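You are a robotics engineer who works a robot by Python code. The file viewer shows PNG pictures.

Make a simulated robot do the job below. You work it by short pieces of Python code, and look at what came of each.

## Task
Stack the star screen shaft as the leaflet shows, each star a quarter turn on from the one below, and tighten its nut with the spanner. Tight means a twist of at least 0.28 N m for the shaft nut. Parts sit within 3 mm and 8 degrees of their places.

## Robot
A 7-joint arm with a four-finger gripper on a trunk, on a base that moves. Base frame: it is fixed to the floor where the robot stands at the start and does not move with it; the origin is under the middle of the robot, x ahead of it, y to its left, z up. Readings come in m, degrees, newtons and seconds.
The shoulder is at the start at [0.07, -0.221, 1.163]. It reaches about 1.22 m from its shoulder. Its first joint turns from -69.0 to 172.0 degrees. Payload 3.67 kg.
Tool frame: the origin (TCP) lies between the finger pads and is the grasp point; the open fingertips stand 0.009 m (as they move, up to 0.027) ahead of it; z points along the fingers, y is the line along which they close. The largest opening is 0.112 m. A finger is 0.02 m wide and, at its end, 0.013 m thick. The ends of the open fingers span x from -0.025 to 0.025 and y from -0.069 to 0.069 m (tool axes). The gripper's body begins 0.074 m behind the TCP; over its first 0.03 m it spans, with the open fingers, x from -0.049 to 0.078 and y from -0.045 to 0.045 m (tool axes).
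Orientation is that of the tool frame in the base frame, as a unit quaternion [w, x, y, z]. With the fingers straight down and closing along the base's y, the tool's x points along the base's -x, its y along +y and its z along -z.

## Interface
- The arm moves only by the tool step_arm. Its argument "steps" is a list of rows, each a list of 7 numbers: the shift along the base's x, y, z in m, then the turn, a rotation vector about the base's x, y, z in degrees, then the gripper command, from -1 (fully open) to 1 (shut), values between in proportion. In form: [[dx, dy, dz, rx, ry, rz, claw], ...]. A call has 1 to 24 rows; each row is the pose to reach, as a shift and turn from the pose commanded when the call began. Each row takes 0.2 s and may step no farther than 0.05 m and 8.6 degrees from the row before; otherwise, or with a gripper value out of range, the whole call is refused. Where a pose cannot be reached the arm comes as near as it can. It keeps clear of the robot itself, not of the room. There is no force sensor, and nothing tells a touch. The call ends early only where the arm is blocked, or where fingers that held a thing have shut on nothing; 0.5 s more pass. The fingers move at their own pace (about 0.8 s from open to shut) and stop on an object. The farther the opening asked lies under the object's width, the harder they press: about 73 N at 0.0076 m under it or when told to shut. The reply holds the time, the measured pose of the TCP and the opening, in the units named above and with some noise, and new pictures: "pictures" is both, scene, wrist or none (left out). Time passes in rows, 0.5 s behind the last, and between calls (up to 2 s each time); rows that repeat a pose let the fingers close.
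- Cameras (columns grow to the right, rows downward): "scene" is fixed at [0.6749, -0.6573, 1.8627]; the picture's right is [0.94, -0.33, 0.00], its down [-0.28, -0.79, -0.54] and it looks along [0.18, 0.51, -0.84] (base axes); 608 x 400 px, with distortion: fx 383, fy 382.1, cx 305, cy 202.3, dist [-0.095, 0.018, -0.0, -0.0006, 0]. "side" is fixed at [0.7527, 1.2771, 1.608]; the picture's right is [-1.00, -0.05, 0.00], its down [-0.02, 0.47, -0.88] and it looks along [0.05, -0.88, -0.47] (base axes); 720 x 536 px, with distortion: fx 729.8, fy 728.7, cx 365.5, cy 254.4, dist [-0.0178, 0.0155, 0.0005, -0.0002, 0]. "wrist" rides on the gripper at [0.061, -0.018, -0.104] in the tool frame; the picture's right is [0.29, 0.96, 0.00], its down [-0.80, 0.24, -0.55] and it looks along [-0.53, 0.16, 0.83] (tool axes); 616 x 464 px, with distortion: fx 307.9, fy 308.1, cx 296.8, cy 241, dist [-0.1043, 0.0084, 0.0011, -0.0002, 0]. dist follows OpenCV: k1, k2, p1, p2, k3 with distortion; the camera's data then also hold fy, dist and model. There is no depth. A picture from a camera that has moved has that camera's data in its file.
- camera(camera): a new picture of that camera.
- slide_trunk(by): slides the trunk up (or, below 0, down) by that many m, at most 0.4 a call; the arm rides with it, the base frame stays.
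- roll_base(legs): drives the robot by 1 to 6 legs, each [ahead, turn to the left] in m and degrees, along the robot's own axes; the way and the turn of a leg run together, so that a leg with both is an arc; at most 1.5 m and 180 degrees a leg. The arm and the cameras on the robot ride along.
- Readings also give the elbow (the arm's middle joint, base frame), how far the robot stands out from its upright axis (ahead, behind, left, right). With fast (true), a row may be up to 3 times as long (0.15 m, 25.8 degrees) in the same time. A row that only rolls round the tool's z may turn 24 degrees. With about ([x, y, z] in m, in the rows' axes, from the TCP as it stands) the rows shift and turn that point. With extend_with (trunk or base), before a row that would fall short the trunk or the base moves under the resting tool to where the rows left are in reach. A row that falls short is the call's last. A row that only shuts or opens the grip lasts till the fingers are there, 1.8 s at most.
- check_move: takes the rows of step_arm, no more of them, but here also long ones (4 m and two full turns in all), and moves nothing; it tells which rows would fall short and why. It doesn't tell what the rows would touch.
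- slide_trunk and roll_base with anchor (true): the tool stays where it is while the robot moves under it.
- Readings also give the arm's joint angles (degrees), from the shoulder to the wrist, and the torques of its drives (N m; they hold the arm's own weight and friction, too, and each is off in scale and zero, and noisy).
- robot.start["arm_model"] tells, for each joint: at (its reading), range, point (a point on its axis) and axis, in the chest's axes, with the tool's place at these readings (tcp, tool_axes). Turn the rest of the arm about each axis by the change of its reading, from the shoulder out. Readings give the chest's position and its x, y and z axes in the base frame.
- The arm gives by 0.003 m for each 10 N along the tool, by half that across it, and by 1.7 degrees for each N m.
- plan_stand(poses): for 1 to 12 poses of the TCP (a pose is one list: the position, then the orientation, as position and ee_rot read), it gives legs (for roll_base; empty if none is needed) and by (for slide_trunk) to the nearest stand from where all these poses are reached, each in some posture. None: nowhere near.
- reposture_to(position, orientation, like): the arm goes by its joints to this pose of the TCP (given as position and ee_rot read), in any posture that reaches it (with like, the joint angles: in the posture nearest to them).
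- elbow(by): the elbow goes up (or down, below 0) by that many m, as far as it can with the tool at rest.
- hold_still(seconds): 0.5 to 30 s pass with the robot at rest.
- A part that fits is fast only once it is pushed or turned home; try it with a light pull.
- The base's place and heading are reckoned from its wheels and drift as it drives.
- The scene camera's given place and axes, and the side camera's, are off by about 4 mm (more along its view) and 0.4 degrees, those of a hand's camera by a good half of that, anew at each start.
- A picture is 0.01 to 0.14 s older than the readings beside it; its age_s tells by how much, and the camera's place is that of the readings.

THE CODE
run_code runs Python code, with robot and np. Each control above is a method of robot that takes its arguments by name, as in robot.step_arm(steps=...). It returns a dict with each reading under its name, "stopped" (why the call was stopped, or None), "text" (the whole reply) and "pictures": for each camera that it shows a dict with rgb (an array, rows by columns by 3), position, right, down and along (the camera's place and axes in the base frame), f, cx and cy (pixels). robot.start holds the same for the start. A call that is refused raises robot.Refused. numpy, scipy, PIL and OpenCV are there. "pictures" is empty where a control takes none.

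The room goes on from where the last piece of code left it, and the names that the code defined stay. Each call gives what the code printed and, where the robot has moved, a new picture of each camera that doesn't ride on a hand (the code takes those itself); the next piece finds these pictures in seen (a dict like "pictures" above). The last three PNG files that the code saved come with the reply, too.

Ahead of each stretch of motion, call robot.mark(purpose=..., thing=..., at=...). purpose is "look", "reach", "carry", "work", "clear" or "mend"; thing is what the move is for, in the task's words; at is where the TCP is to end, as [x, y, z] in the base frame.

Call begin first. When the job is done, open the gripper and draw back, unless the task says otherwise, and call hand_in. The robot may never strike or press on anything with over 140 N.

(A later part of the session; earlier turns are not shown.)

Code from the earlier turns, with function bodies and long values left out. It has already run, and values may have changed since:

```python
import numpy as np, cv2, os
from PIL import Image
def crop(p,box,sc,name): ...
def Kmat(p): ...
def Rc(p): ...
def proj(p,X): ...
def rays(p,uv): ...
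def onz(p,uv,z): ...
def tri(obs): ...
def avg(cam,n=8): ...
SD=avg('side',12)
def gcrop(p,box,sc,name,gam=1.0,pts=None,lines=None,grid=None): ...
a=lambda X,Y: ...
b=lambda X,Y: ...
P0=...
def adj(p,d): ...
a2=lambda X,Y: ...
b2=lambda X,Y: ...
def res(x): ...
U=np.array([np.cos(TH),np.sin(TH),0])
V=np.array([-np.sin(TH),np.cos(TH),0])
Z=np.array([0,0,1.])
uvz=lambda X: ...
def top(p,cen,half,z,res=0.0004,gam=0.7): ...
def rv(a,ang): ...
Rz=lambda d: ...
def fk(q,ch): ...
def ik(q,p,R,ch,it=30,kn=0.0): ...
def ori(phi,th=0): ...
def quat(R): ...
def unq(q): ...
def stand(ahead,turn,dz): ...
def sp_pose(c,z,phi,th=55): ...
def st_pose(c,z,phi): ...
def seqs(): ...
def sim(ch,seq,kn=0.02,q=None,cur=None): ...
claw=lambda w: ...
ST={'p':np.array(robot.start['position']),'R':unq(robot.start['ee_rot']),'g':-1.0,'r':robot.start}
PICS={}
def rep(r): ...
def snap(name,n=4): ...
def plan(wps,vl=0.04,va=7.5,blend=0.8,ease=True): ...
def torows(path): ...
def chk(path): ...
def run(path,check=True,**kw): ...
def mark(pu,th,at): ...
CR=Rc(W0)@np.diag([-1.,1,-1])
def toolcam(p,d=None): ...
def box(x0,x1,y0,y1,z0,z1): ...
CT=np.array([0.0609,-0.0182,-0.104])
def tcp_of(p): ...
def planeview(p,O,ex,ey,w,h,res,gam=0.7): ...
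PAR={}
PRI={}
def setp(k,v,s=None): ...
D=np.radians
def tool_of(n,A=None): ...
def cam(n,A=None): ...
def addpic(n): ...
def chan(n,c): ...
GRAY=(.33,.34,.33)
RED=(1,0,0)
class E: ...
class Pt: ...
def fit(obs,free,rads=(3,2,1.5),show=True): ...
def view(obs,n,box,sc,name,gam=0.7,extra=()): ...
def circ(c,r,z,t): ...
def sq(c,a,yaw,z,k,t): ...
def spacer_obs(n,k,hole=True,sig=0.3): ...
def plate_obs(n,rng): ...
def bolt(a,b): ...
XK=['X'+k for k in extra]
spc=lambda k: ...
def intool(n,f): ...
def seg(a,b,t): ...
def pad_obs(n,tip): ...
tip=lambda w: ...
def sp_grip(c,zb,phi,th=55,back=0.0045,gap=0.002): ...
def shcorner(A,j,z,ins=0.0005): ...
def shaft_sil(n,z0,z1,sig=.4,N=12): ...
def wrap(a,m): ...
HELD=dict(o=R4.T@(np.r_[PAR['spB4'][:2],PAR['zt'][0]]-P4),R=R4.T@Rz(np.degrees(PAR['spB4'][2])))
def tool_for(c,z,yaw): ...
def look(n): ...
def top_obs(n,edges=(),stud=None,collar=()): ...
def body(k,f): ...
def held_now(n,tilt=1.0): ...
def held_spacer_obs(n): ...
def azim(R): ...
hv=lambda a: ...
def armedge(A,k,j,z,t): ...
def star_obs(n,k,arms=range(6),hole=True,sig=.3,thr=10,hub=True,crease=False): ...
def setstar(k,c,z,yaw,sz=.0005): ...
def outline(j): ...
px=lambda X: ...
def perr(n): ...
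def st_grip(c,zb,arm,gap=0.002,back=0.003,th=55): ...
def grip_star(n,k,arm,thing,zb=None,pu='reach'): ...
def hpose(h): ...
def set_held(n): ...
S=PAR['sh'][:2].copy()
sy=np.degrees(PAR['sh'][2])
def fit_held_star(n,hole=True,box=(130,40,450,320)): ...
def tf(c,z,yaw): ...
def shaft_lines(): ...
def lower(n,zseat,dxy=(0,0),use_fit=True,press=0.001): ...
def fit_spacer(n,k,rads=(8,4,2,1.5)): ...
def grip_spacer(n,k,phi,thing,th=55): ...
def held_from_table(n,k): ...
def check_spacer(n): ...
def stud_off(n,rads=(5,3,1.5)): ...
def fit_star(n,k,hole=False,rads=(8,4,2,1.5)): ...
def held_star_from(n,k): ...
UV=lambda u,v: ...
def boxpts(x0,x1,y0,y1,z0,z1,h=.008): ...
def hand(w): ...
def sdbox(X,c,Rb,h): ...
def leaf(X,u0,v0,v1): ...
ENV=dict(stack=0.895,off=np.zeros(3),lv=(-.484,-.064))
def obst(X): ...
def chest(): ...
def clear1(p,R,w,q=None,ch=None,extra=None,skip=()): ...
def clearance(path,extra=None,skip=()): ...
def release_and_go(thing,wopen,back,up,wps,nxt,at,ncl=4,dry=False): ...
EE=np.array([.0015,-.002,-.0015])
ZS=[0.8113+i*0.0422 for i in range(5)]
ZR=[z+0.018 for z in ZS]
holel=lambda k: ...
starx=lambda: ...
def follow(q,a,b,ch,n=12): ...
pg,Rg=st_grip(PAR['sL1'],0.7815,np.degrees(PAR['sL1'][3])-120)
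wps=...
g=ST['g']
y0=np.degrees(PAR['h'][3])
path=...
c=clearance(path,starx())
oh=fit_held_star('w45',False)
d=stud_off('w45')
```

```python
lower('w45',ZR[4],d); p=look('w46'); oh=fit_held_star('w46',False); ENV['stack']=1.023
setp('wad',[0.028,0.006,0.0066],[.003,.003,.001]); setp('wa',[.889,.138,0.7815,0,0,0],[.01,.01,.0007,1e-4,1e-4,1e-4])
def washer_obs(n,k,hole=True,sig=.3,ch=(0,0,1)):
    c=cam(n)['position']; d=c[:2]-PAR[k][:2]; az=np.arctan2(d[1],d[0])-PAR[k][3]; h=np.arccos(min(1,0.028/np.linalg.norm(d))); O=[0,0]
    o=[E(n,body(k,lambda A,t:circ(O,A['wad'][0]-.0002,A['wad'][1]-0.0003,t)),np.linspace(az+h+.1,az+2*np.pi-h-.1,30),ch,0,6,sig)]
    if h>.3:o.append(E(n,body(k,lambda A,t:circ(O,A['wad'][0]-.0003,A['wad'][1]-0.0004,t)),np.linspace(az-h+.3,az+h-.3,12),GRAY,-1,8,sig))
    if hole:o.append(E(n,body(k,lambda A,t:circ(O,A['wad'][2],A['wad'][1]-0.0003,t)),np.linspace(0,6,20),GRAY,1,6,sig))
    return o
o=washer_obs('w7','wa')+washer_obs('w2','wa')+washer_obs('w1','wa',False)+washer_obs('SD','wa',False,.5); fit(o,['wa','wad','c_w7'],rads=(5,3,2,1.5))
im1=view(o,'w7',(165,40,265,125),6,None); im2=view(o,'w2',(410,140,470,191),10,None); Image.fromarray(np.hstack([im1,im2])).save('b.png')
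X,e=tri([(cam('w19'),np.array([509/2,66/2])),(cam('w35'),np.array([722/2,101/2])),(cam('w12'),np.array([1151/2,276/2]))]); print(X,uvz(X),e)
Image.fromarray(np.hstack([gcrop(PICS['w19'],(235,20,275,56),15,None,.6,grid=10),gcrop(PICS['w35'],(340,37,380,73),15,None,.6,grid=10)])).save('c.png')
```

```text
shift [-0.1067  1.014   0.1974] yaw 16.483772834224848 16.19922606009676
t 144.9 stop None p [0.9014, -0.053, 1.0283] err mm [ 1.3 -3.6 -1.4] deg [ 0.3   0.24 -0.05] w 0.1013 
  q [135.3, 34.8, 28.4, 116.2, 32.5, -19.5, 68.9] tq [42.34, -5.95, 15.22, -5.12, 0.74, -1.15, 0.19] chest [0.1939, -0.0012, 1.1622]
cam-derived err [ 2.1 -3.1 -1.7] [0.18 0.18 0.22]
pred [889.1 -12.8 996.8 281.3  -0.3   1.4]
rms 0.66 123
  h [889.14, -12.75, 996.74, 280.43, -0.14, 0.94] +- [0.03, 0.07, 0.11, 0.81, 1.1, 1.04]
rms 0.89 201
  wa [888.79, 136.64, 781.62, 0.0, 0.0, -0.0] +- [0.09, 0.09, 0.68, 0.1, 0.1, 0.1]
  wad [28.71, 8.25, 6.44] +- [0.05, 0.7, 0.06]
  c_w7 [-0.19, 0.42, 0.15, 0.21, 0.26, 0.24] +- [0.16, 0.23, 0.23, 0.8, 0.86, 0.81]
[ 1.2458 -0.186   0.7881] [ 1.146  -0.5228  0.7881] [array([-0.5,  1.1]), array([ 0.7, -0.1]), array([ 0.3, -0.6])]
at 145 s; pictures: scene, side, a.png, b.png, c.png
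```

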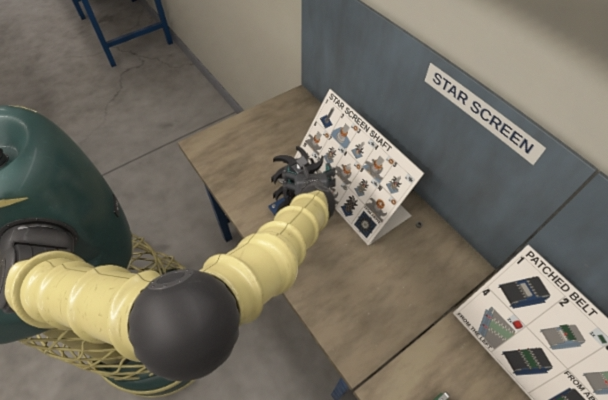

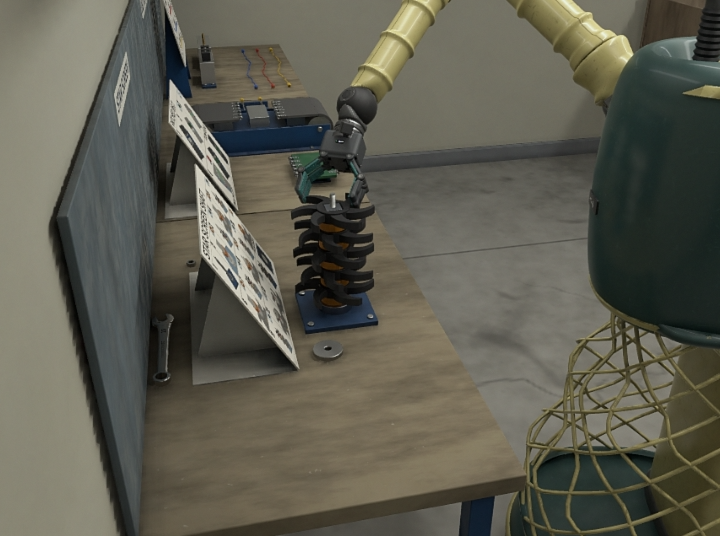

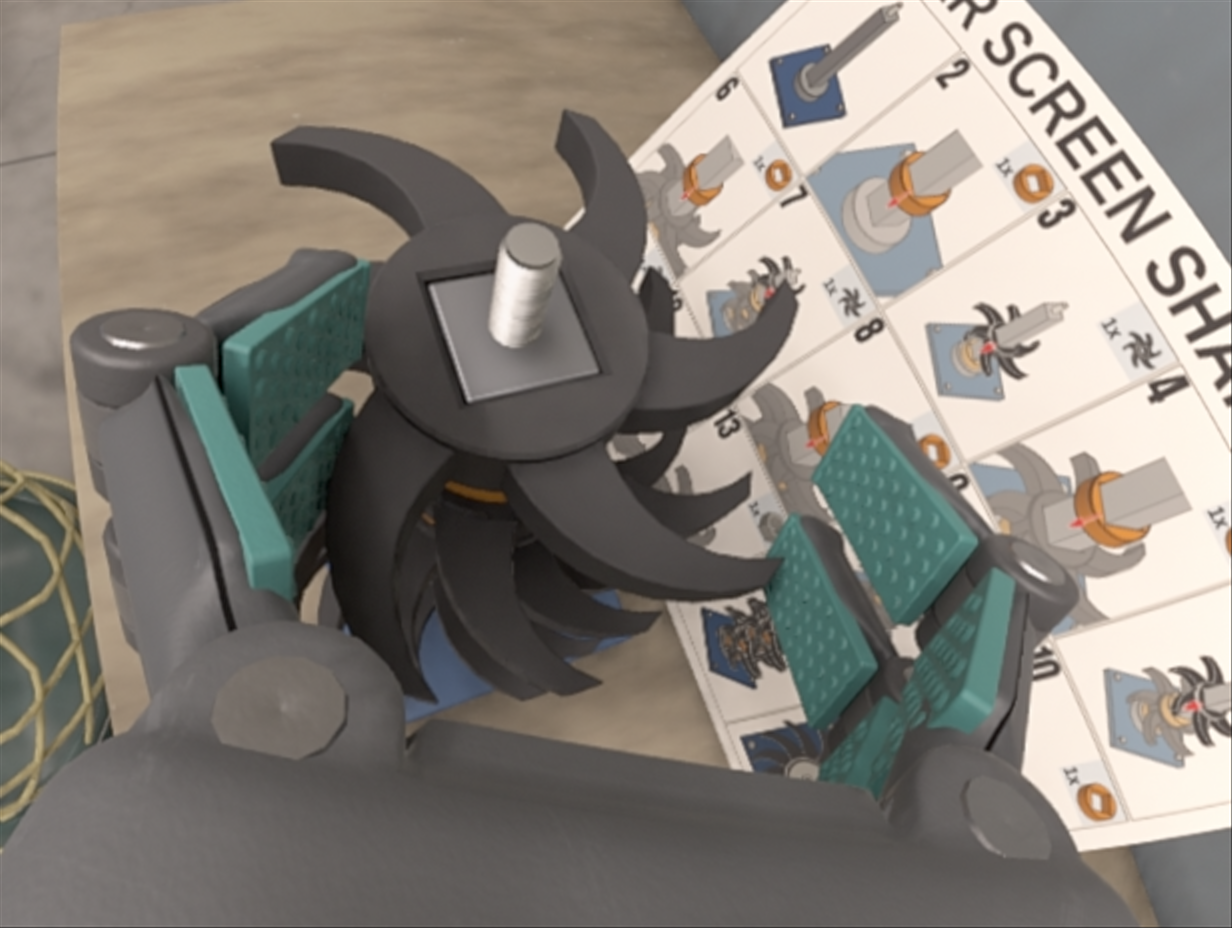

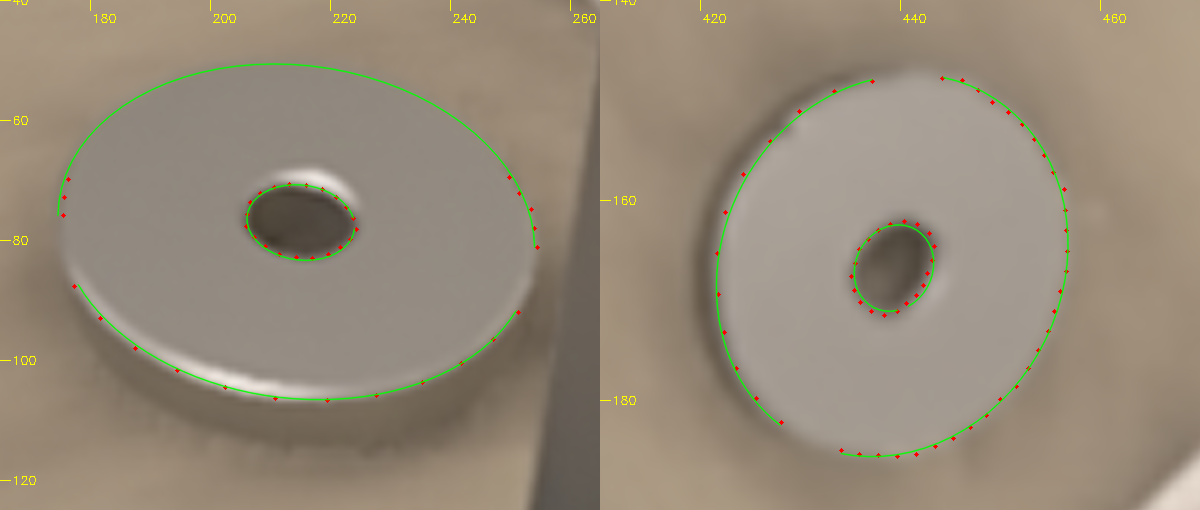

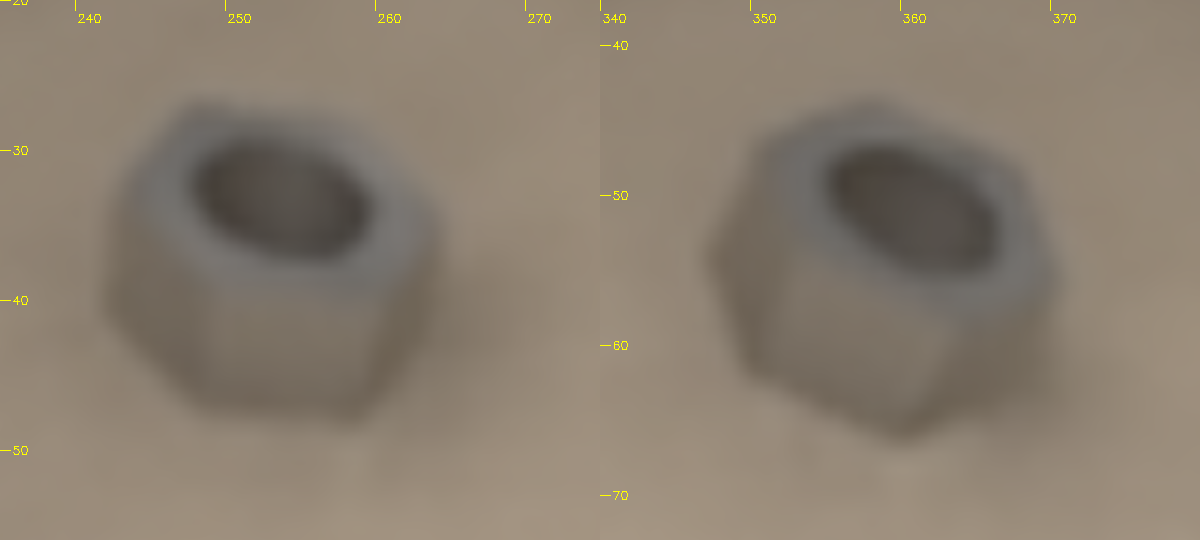

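```python
def uvview(n,u0,u1,v0,v1,z,res=.0002,gam=.6):
    # right = -v, down = -u
    im=planeview(cam(n),u1*U+v1*V+z*Z,-V,-U,v1-v0,u1-u0,res,gam).copy()
    for v_ in np.arange(np.ceil(v0*50)/50,v1,.02): x=int((v1-v_)/res); cv2.line(im,(x,0),(x,8),(255,255,0)); cv2.putText(im,'%d'%round(v_*1e3),(x+2,18),0,.4,(255,255,0))
    for u_ in np.arange(np.ceil(u0*100)/100,u1,.01): y=int((u1-u_)/res); cv2.line(im,(0,y),(8,y),(255,255,0)); cv2.putText(im,'%d'%round(u_*1e3),(10,y+4),0,.4,(255,255,0))
    return im
Image.fromarray(np.vstack([uvview(n,1.17,1.24,-.33,-.06,.7875) for n in('w39','w40b','SD')])).save('a.png')
Image.fromarray(np.vstack([gcrop(PICS['w40b'],(396,160,616,250),6,None,.6,grid=10),gcrop(PICS['w39'],(480,215,590,275),12,None,.6,grid=10)])).save('b.png')
Image.fromarray(np.hstack([gcrop(SD,(140,305,185,390),10,None,.6,grid=10),gcrop(PICS['w23'],(10,0,95,85),10,None,.5,grid=10)])).save('c.png')
print(tri([(cam('w41'),np.array([1136/2,196/2])),(cam('w17'),np.array([925/2,11/2])),(cam('w37'),np.array([1137/2,171/2])),(cam('w1'),np.array([469/2,700/2])),(cam('SC'),P0['leafTL'][0][1])]))
for k in XK: print(k,uvz(PAR[k]))
```

```text
(array([1.0798, 0.2431, 1.0451]), [array([0.1, 0.8]), array([0.4, 0.4]), array([0.5, 0.1]), array([ 0. , -0.1]), array([-0.4, -0.2])])
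XleafBL [ 0.9543 -0.0668  0.7862]
XleafBR [ 0.9552 -0.4852  0.7861]
XleafTL [ 1.1047 -0.0647  1.045 ]
XleafTR [ 1.1073 -0.4852  1.0441]
XtabFL [0.6515 0.2665 0.7799]
XfootL [ 1.146  -0.0665  0.7848]
XfootR [ 1.1479 -0.4852  0.7836]
Xstud [ 0.8492 -0.2598  1.0456]
XstarL [0.7906 0.1265 0.8274]
at 145 s; pictures: a.png, b.png, c.png
```

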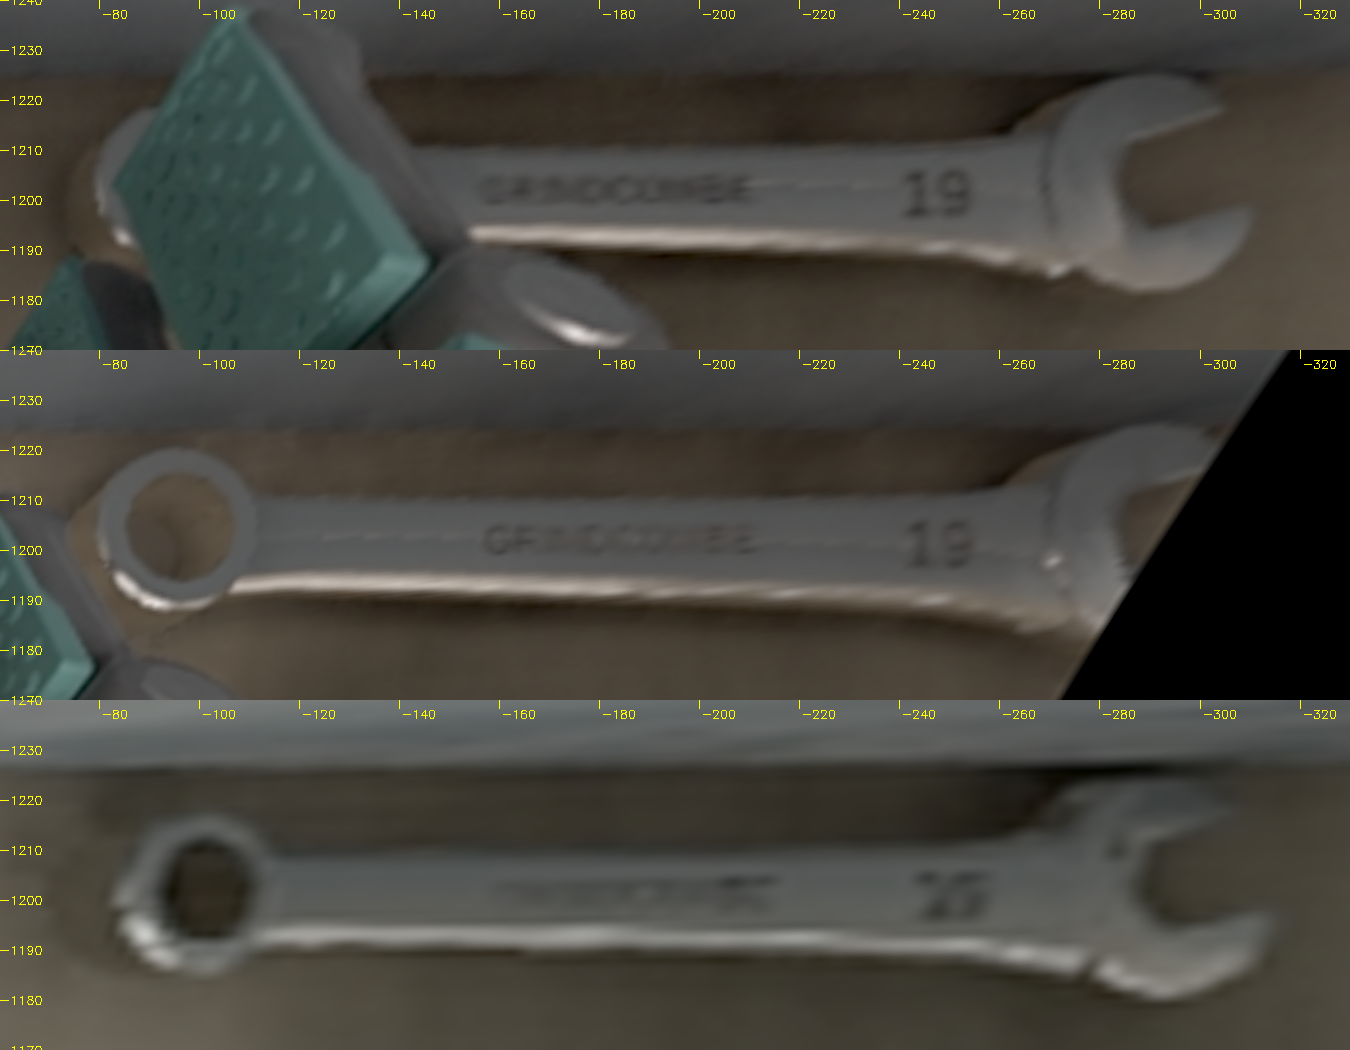

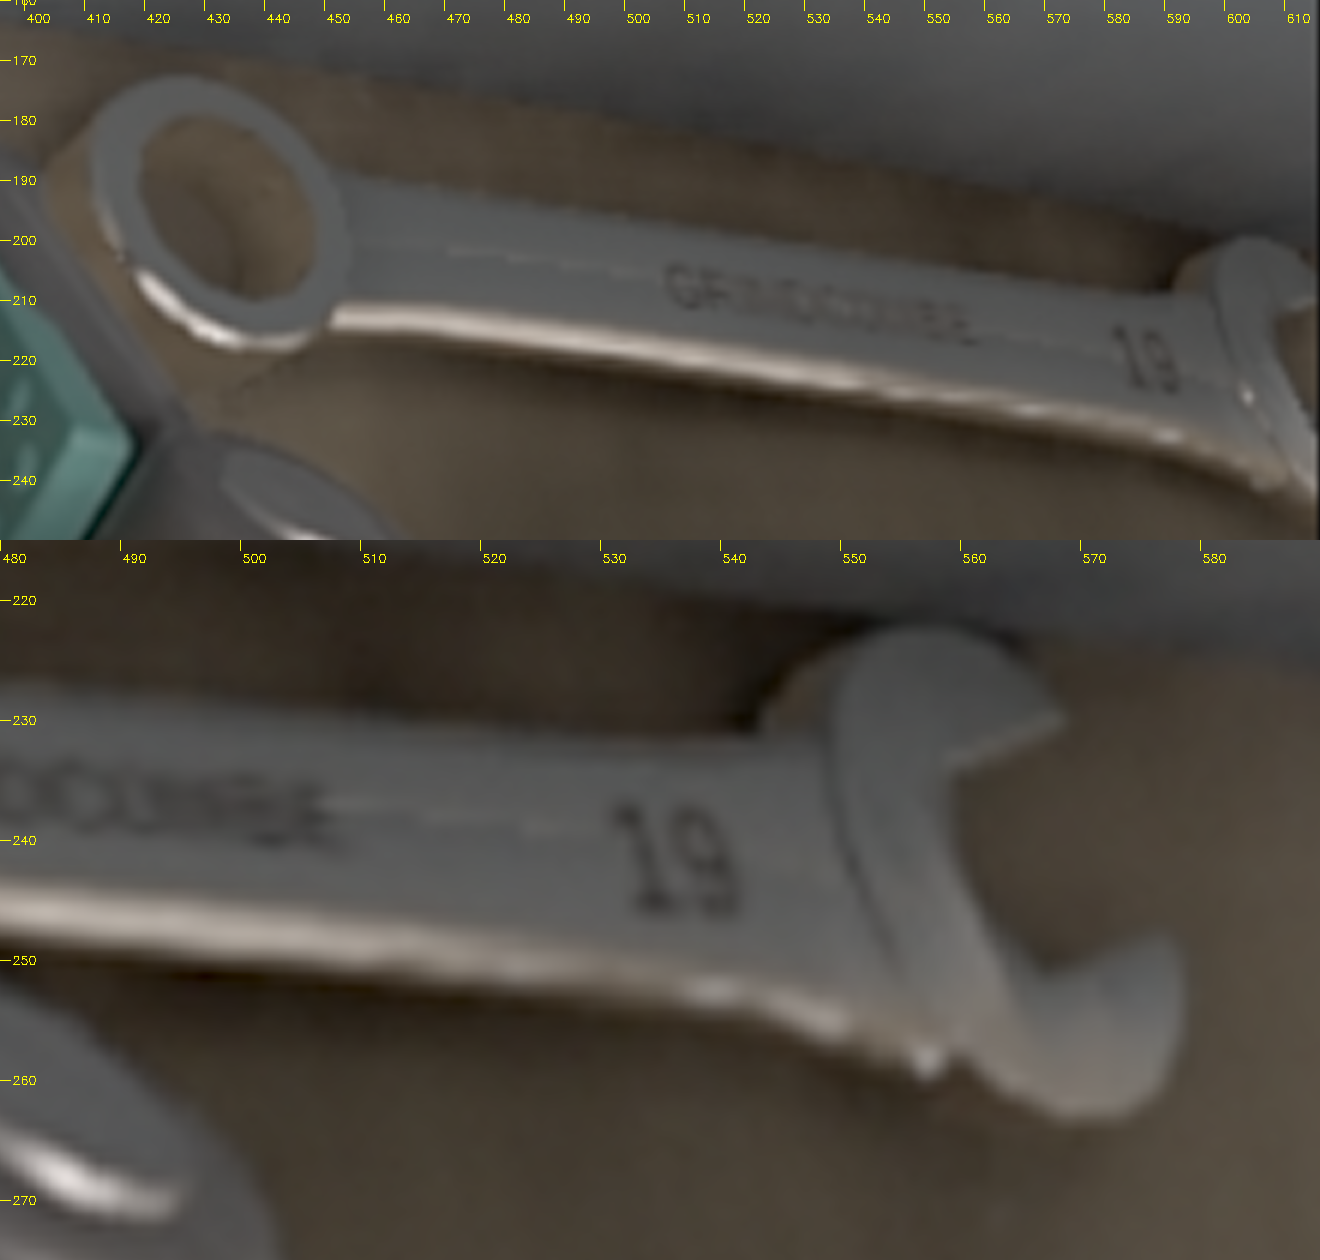

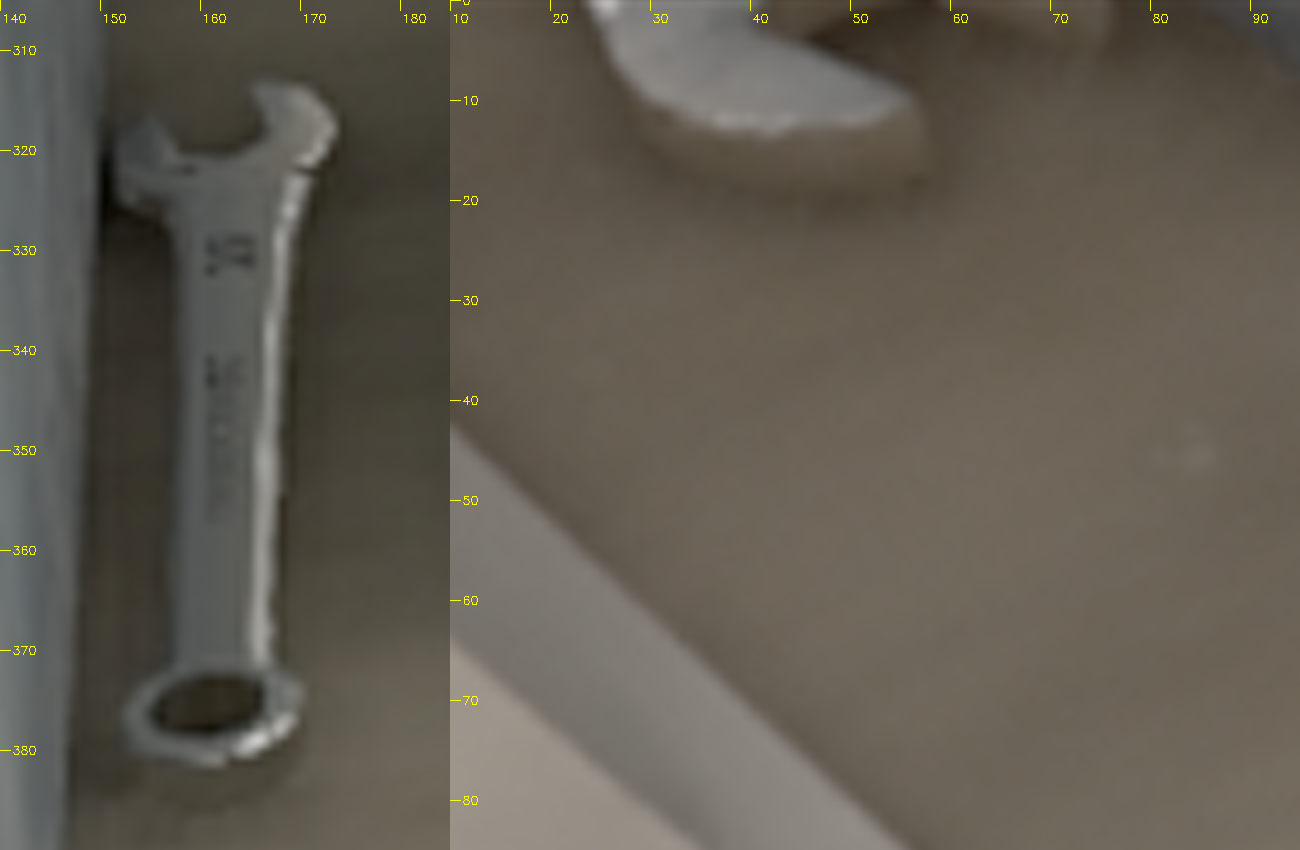

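```python
PICS['SD3']=avg('side',6); c=cam('SD3'); P,R=tool_of('w46'); q=np.array(ST['r']['joint angles']); pts=fk(q,chest())[2]; wr=P+R@[0,0,-.2215]; print(wr,pts[5],pts[3],ST['r']['elbow'])
def ring(c,X,r):
    d=X-c['position']; d/=np.linalg.norm(d); a=np.cross(d,Z);a/=np.linalg.norm(a); b_=np.cross(d,a); t=np.linspace(0,6.3,40); return X+r*(np.cos(t)[:,None]*a+np.sin(t)[:,None]*b_)
ax=pts[3]-wr; n=np.cross(ax,wr-c['position']); n/=np.linalg.norm(n)
L=[ring(c,wr,.042)]+[np.array([wr+s*.034*n,pts[3]+s*.054*n]) for s in(-1,1)]
view([],'SD3',(290,0,480,210),5,'a.png',.7,extra=L)
tc=adj(toolcam(PICS['w41']),PAR['ext'])
ims=[]
for n in('w41',):
    tc['f32']=PICS[n]['f32']; im=planeview(tc,np.array([.025,-.06,-.10]),np.array([0,1.,0]),np.array([0,0,1.]),.12,.13,.000125,.6).copy()
    for y in np.arange(-.06,.06,.01): x=int((y+.06)/.000125); cv2.line(im,(x,0),(x,1040),(255,255,0)); cv2.putText(im,'%d'%round(y*1e3),(x+2,12),0,.4,(255,255,0))
    for z in np.arange(-.1,.03,.01): x=int((z+.1)/.000125); cv2.line(im,(0,x),(10,x),(255,255,0)); cv2.putText(im,'%d'%round(z*1e3),(12,x+4),0,.4,(255,255,0))
    Image.fromarray(im).save('b.png')
```

```text
[ 0.8569 -0.228   1.1553] [ 0.855  -0.2292  1.1553] [ 0.5934 -0.5058  1.4499] [0.5933, -0.504, 1.4522]
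at 145 s; pictures: a.png, b.png
```

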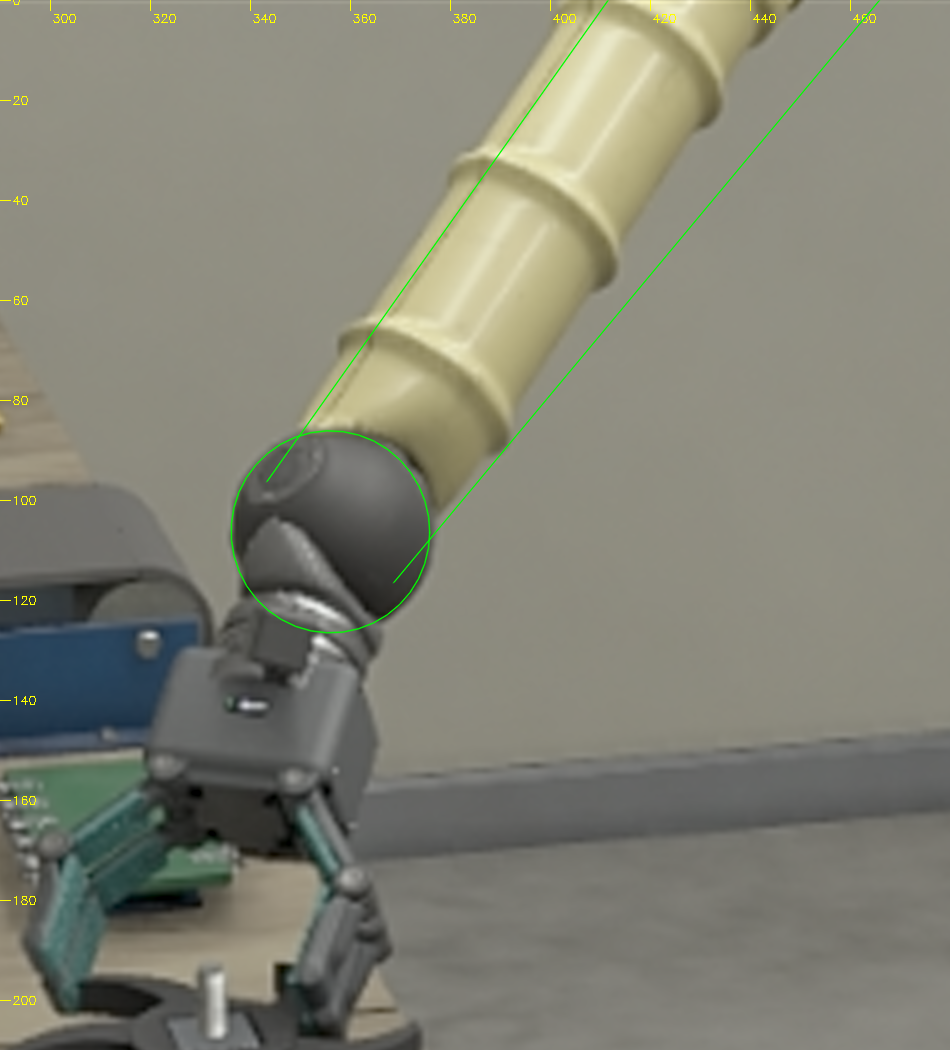

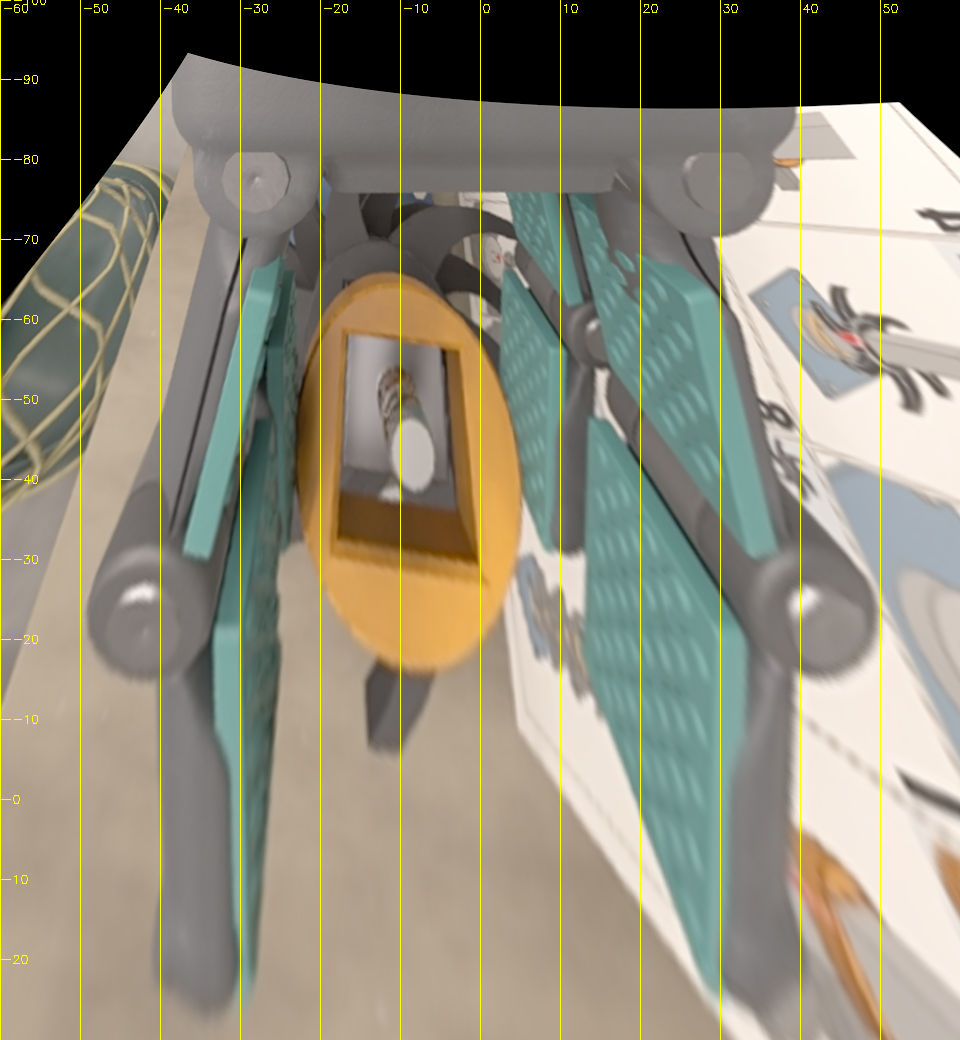

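```python
def hand(w):
    t=tip(w); H={}
    H['finger']=(np.vstack([boxpts(x,x+.02,s*w/2,s*(w/2+.013),t-.047,t) for s in(-1,1) for x in(-.025,.005)]),0)
    H['link']=(np.array([[x,s*((w/2+.013)*(1-a)+.0285*a),(t-.049)*(1-a)-.0775*a] for s in(-1,1) for x in np.linspace(-.019,.019,5) for a in np.linspace(0,1,7)]),.0075)
    H['body']=(np.vstack([boxpts(-.028,.028,-.045,.045,-.135,-.080),boxpts(-.049,-.028,-.02,.02,-.125,-.082)]),0)
    H['camera']=(boxpts(-.014,.014,-.012,.012,-.026,0)@CR+CT,0)
    H['flange']=(np.array([[0,0,z] for z in np.linspace(-.19,-.14,6)]),.034); H['wrist']=(np.array([[0,0,-.2215]]),.042); return H
def clear1(p,R,w,q=None,ch=None,extra=None,skip=()):
    H={k:(X@R.T+p,r) for k,(X,r) in {**hand(w),**(extra or {})}.items()}
    if q is not None:
        pts=fk(q,ch)[2]; wr=H['wrist'][0][0]; a=np.linspace(.03,1.3,40); H['forearm']=(wr+(pts[4]-wr)*a[:,None],np.minimum(.035+.025*a,.05))
    out={}
    for k,(X,r) in H.items():
        for o,dv in obst(X).items():
            m=(dv-r).min()
            if o not in skip and m<out.get(o,(9,))[0]: out[o]=(round(float(m),4),k)
    return out
ENV['lv']=(-.485,-.065)
def swivel(q,p,R,ch,dz):
    # move in the null space until the elbow has changed height by dz (or cannot)
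    z0=fk(q,ch)[2][3][2]
    for i in range(80):
        P,Q,pts,ax=fk(q,ch); J=np.vstack([np.cross(ax,P-pts).T,0.3*ax.T]); nv=np.linalg.svd(J)[2][-1]; gz=(np.cross(ax[:3],pts[3]-pts[:3])[:,2])@nv[:3]
        rem=z0+dz-pts[3][2]
        if abs(rem)<.002 or abs(gz)<.004: break
        q,_=ik(q+np.sign(gz*rem)*nv*1.5,p,R,ch)
    return q
ch0=chest(); q0=np.array(ST['r']['joint angles']); up=(np.r_[S,1.12],ori(100,20)); qu=follow(q0,(ST['p'],ST['R']),up,ch0)[0]
for f in(106,135,165,196):
    tg=(np.r_[PAR['wa'][:2],.809],ori(f,0)); q,em,dm=follow(qu,up,tg,ch0); c=clear1(*tg,.075,q,ch0); print('washer',f,q.round(0),c['leaf'],c['stack'],c['shaft'])
NUT=np.array([1.2458,-0.186])
tU=lambda b:rv(V,-D(b))   # lean the hand's top toward the robot
up=(np.r_[S,1.12],ori(135,0)); qu=follow(q0,(ST['p'],ST['R']),up,ch0)[0]
for d_,t_ in[(.22,0),(.21,12),(.20,24)]:
    c1=stand(d_,t_,.22); ch=(c1[0]+[.194,0,0],c1[1]); P,Q,_,_=fk(qu,ch); print('stand',d_,t_,uvz(ch[0]).round(3),uvz(fk(qu,ch)[2][1]).round(3))
    tg=(np.r_[NUT,.81],ori(16,0)); q,em,dm=follow(qu,(P,Q),tg,ch,20); print(' nut',q.round(0),round(em,3),clear1(*tg,.03,q,ch)['leaf'],uvz(fk(q,ch)[2][3]).round(2))
    t2=(np.r_[S,1.07],ori(100,0)); q,em,dm=follow(q,tg,t2,ch,20); print(' shaft',q.round(0),round(em,3),uvz(fk(q,ch)[2][3]).round(2))
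    t3=(np.r_[UV(1.187,-.19),.81],tU(4.5)@ori(106,0)); q,em,dm=follow(q,t2,t3,ch,20); H_=hand(.046); 
    for dz in(0,.2):
        q2=swivel(q,*t3,ch,dz); pts=fk(q2,ch)[2]; wr=t3[0]+t3[1]@[0,0,-.2215]; a=np.linspace(.03,1.3,40); print(' spanner',q2.round(0),round(em,3),(obst(wr+(pts[4]-wr)*a[:,None])['leaf']-np.minimum(.035+.025*a,.05)).min().round(4),uvz(pts[3]).round(2))
```

```text
washer 106 [128. -23.  19.  94.  -4. -30. 107.] (0.0095, 'finger') (0.016, 'body') (0.0744, 'body')
washer 135 [128. -23.  19.  95.  -4. -30.  78.] (0.0038, 'finger') (0.0143, 'link') (0.0727, 'link')
washer 165 [127. -20.  22.  95. -12. -31.  54.] (0.0126, 'finger') (0.0074, 'link') (0.0658, 'link')
washer 196 [125. -16.  26.  95. -23. -32.  32.] (0.035, 'finger') (0.0073, 'link') (0.0657, 'link')
stand 0.22 0 [ 0.397 -0.116  1.383] [ 0.403 -0.348  1.383]
 nut [ 99. -15. -16.  75.  38. -31. 141.] 0.0 (0.0013, 'forearm') [ 0.92 -0.37  1.43]
 shaft [145. -18.  21. 133.  13.  -8.  95.] 0.0 [ 0.75 -0.26  1.76]
 spanner [100. -23.  11.  71. -19. -25. 115.] 0.0 0.0088 [ 0.92 -0.28  1.43]
 spanner [100. -23.  11.  71. -18. -25. 115.] 0.0 0.0088 [ 0.92 -0.28  1.43]
stand 0.21 12 [ 0.392 -0.092  1.383] [ 0.446 -0.318  1.383]
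 nut [101.   0. -18.  81.  42. -27. 134.] 0.0 (0.0038, 'forearm') [ 0.96 -0.37  1.45]
 shaft [143.  -8.  10. 139.  14.  -3.  90.] 0.0 [ 0.79 -0.26  1.77]
 spanner [103. -17.  -1.  80.  12. -19.  91.] 0.0 0.0123 [ 0.95 -0.2   1.46]
 spanner [103. -15.   1.  80.   5. -18.  97.] 0.0 0.0125 [ 0.95 -0.21  1.46]
stand 0.2 24 [ 0.384 -0.069  1.383] [ 0.484 -0.279  1.383]
 nut [103.  16. -20.  85.  43. -24. 127.] 0.0 (0.0056, 'forearm') [ 0.99 -0.36  1.46]
 shaft [142.   3.  -4. 144.  13.   2.  86.] 0.002 [ 0.83 -0.26  1.77]
 spanner [104.  -2.  -3.  87.  13. -13.  87.] 0.0 0.0156 [ 0.99 -0.19  1.48]
 spanner [104.  -2.  -3.  87.  12. -13.  88.] 0.0 0.0156 [ 0.99 -0.19  1.48]
at 145 s; pictures: none, as the robot has not moved
```

```python
pg=np.r_[PAR['wa'][:2],0.7815+.0012+tip(.057)]; Rg=ori(106,0)
wps=[(np.r_[UV(.865,-.245),1.112],ori(86,38),claw(.095)),(np.r_[UV(.885,-.08),1.07],Rg,claw(.075)),(pg-EE+[0,0,.04]+.008*V,Rg,claw(.071))]
release_and_go('fifth star',.112,.012,.05,wps,'washer',pg)
p=look('w47')
setp('wa',PAR['wa'],[.01,.01,.001,1e-4,1e-4,1e-4]); o=washer_obs('w47','wa'); fit(o,['wa'],rads=(6,3,1.5)); view(o,'w47',(220,80,400,240),5.5,'b.png');
```

```text
19 every row is in reach
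{'leaf': (0.0312, 'finger', 15), 'nb': (0.4951, 'link', 0), 'wall': (0.2829, 'link', 15), 'shaft': (0.0453, 'finger', 2), 'stack': (0.026, 'body', 15)} [132. -23.  21.  95.  -2. -33. 106.]
t 146.4 stop None p [0.8991, -0.0549, 1.078] err mm [ 1.6 -3.3 -3.2] deg [-0.05 -0.08 -0.06] w 0.1121 
  q [142.4, 31.0, 24.9, 115.6, 30.5, -24.2, 75.0] tq [41.9, -5.33, 12.41, -9.02, 0.62, -0.33, 0.16] chest [0.1939, -0.0, 1.1638]
t 150.6 stop None p [0.8851, 0.1417, 0.8485] err mm [ 0.  -4.6 -1.4] deg [-0.11  0.23 -0.15] w 0.071 
  q [128.9, -16.0, 26.6, 95.6, -20.0, -34.3, 119.8] tq [47.52, 10.36, 4.18, -9.8, 0.09, -0.03, 0.22] chest [0.1941, 0.0009, 1.1631]
cam-derived err [ 0.6 -4.5 -0.9] [-0.16  0.29 -0.11]
rms 0.91 64
  wa [888.42, 137.86, 783.33, 0.0, -0.0, -0.01] +- [0.06, 0.07, 0.17, 0.1, 0.1, 0.1]
at 151 s; pictures: scene, side, a.png, b.png
```

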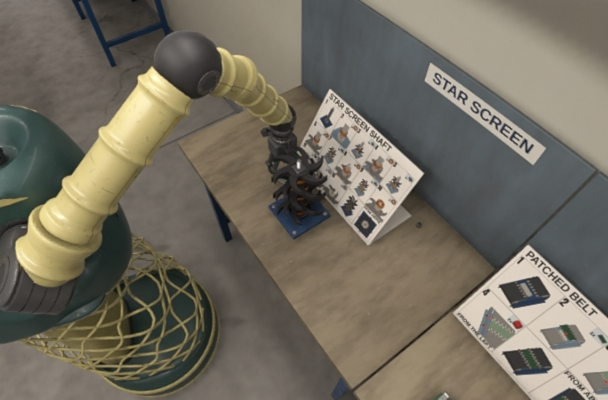

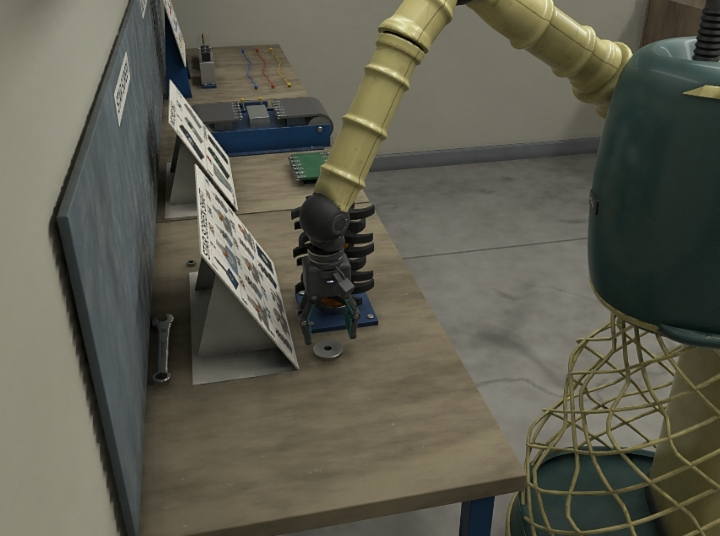

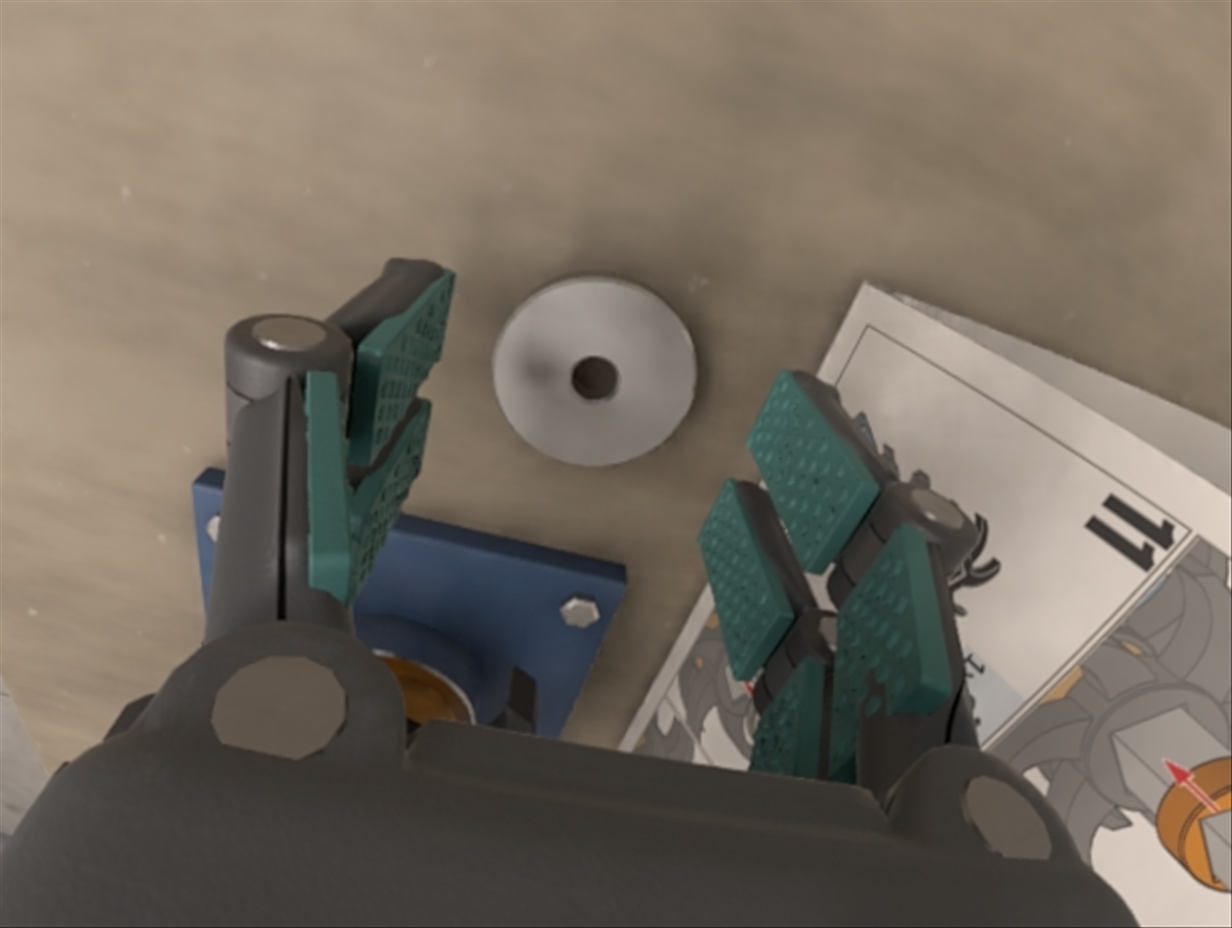

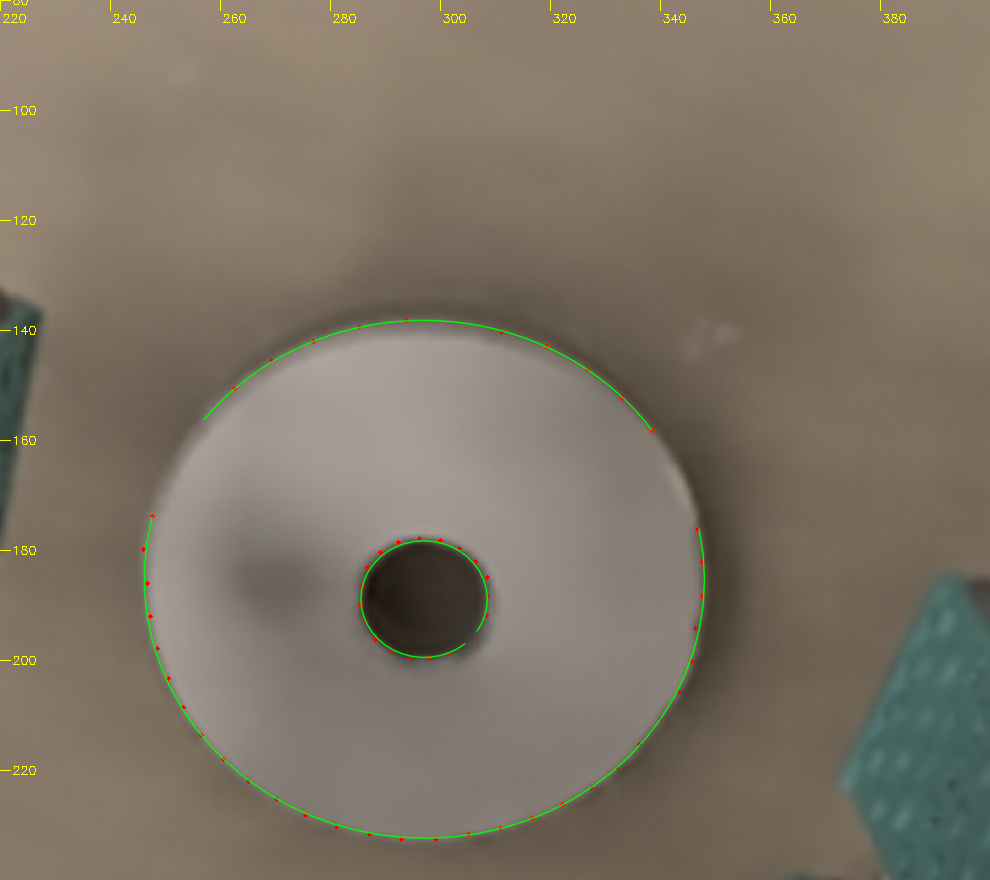

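```python
e,Re=perr('w47'); e=e+[0,.001,0]
pg=np.array([.8886,.1371,0.7815+.001+tip(.057)]); mark('reach','washer',pg); pg=pg-e; Rg=Re.T@ori(106,0); g=ST['g']
run(plan([(pg+[0,0,.015],Rg,g,.02),(pg,Rg,g,.01)],blend=.5)+[(pg,Rg,claw(.06)),(pg,Rg,claw(.052))]); p=look('w48')
def washer_obs2(n,k):
    c=cam(n)['position']; d=c[:2]-PAR[k][:2]; az=np.arctan2(d[1],d[0])-PAR[k][3]; h=np.arccos(min(1,0.028/np.linalg.norm(d))); O=[0,0]
    return [E(n,body(k,lambda A,t:circ(O,A['wad'][0]-.0002,A['wad'][1]-0.0003,t)),np.linspace(az+h+.1,az+2*np.pi-h-.1,30),RED,-1,8),E(n,body(k,lambda A,t:circ(O,A['wad'][0]-.0003,A['wad'][1]-0.0004,t)),np.linspace(az-h+.3,az+h-.3,12),GRAY,-1,8),E(n,body(k,lambda A,t:circ(O,A['wad'][2],A['wad'][1]-0.0008,t)),np.linspace(0,6,20),GRAY,1,6)]
setp('h',[.8886,.1371,.7815,0,0,0],[.01,.01,.002,1e-4,1e-4,1e-4]); o=washer_obs2('w48','h'); fit([o[0],o[2]],['h'],rads=(6,3),show=False); fit(o,['h'],rads=(1.5,1.5)); view(o,'w48',(200,110,400,300),5,'b.png'); set_held('w48'); print(HELD['o'])
```

```text
t 152.8 stop None p [0.8891, 0.1389, 0.808] err mm [ 1.1 -1.7 -1.2] deg [ 0.14 -0.08 -0.1 ] w 0.057 
  q [124.7, -15.7, 26.2, 94.7, -25.4, -31.6, 123.4] tq [47.75, 9.63, 3.42, -9.8, -0.07, 0.38, 0.25] chest [0.194, 0.0011, 1.1629]
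cam-derived err [ 1.9 -1.2 -0.5] [ 0.1  -0.07 -0.11]
rms 1.08 55
  h [890.59, 136.2, 781.78, -0.0, -0.0, -0.0] +- [0.07, 0.1, 0.15, 0.1, 0.1, 0.1]
[-0.0034 -0.0004  0.0269]
at 153 s; pictures: scene, side, a.png, b.png
```

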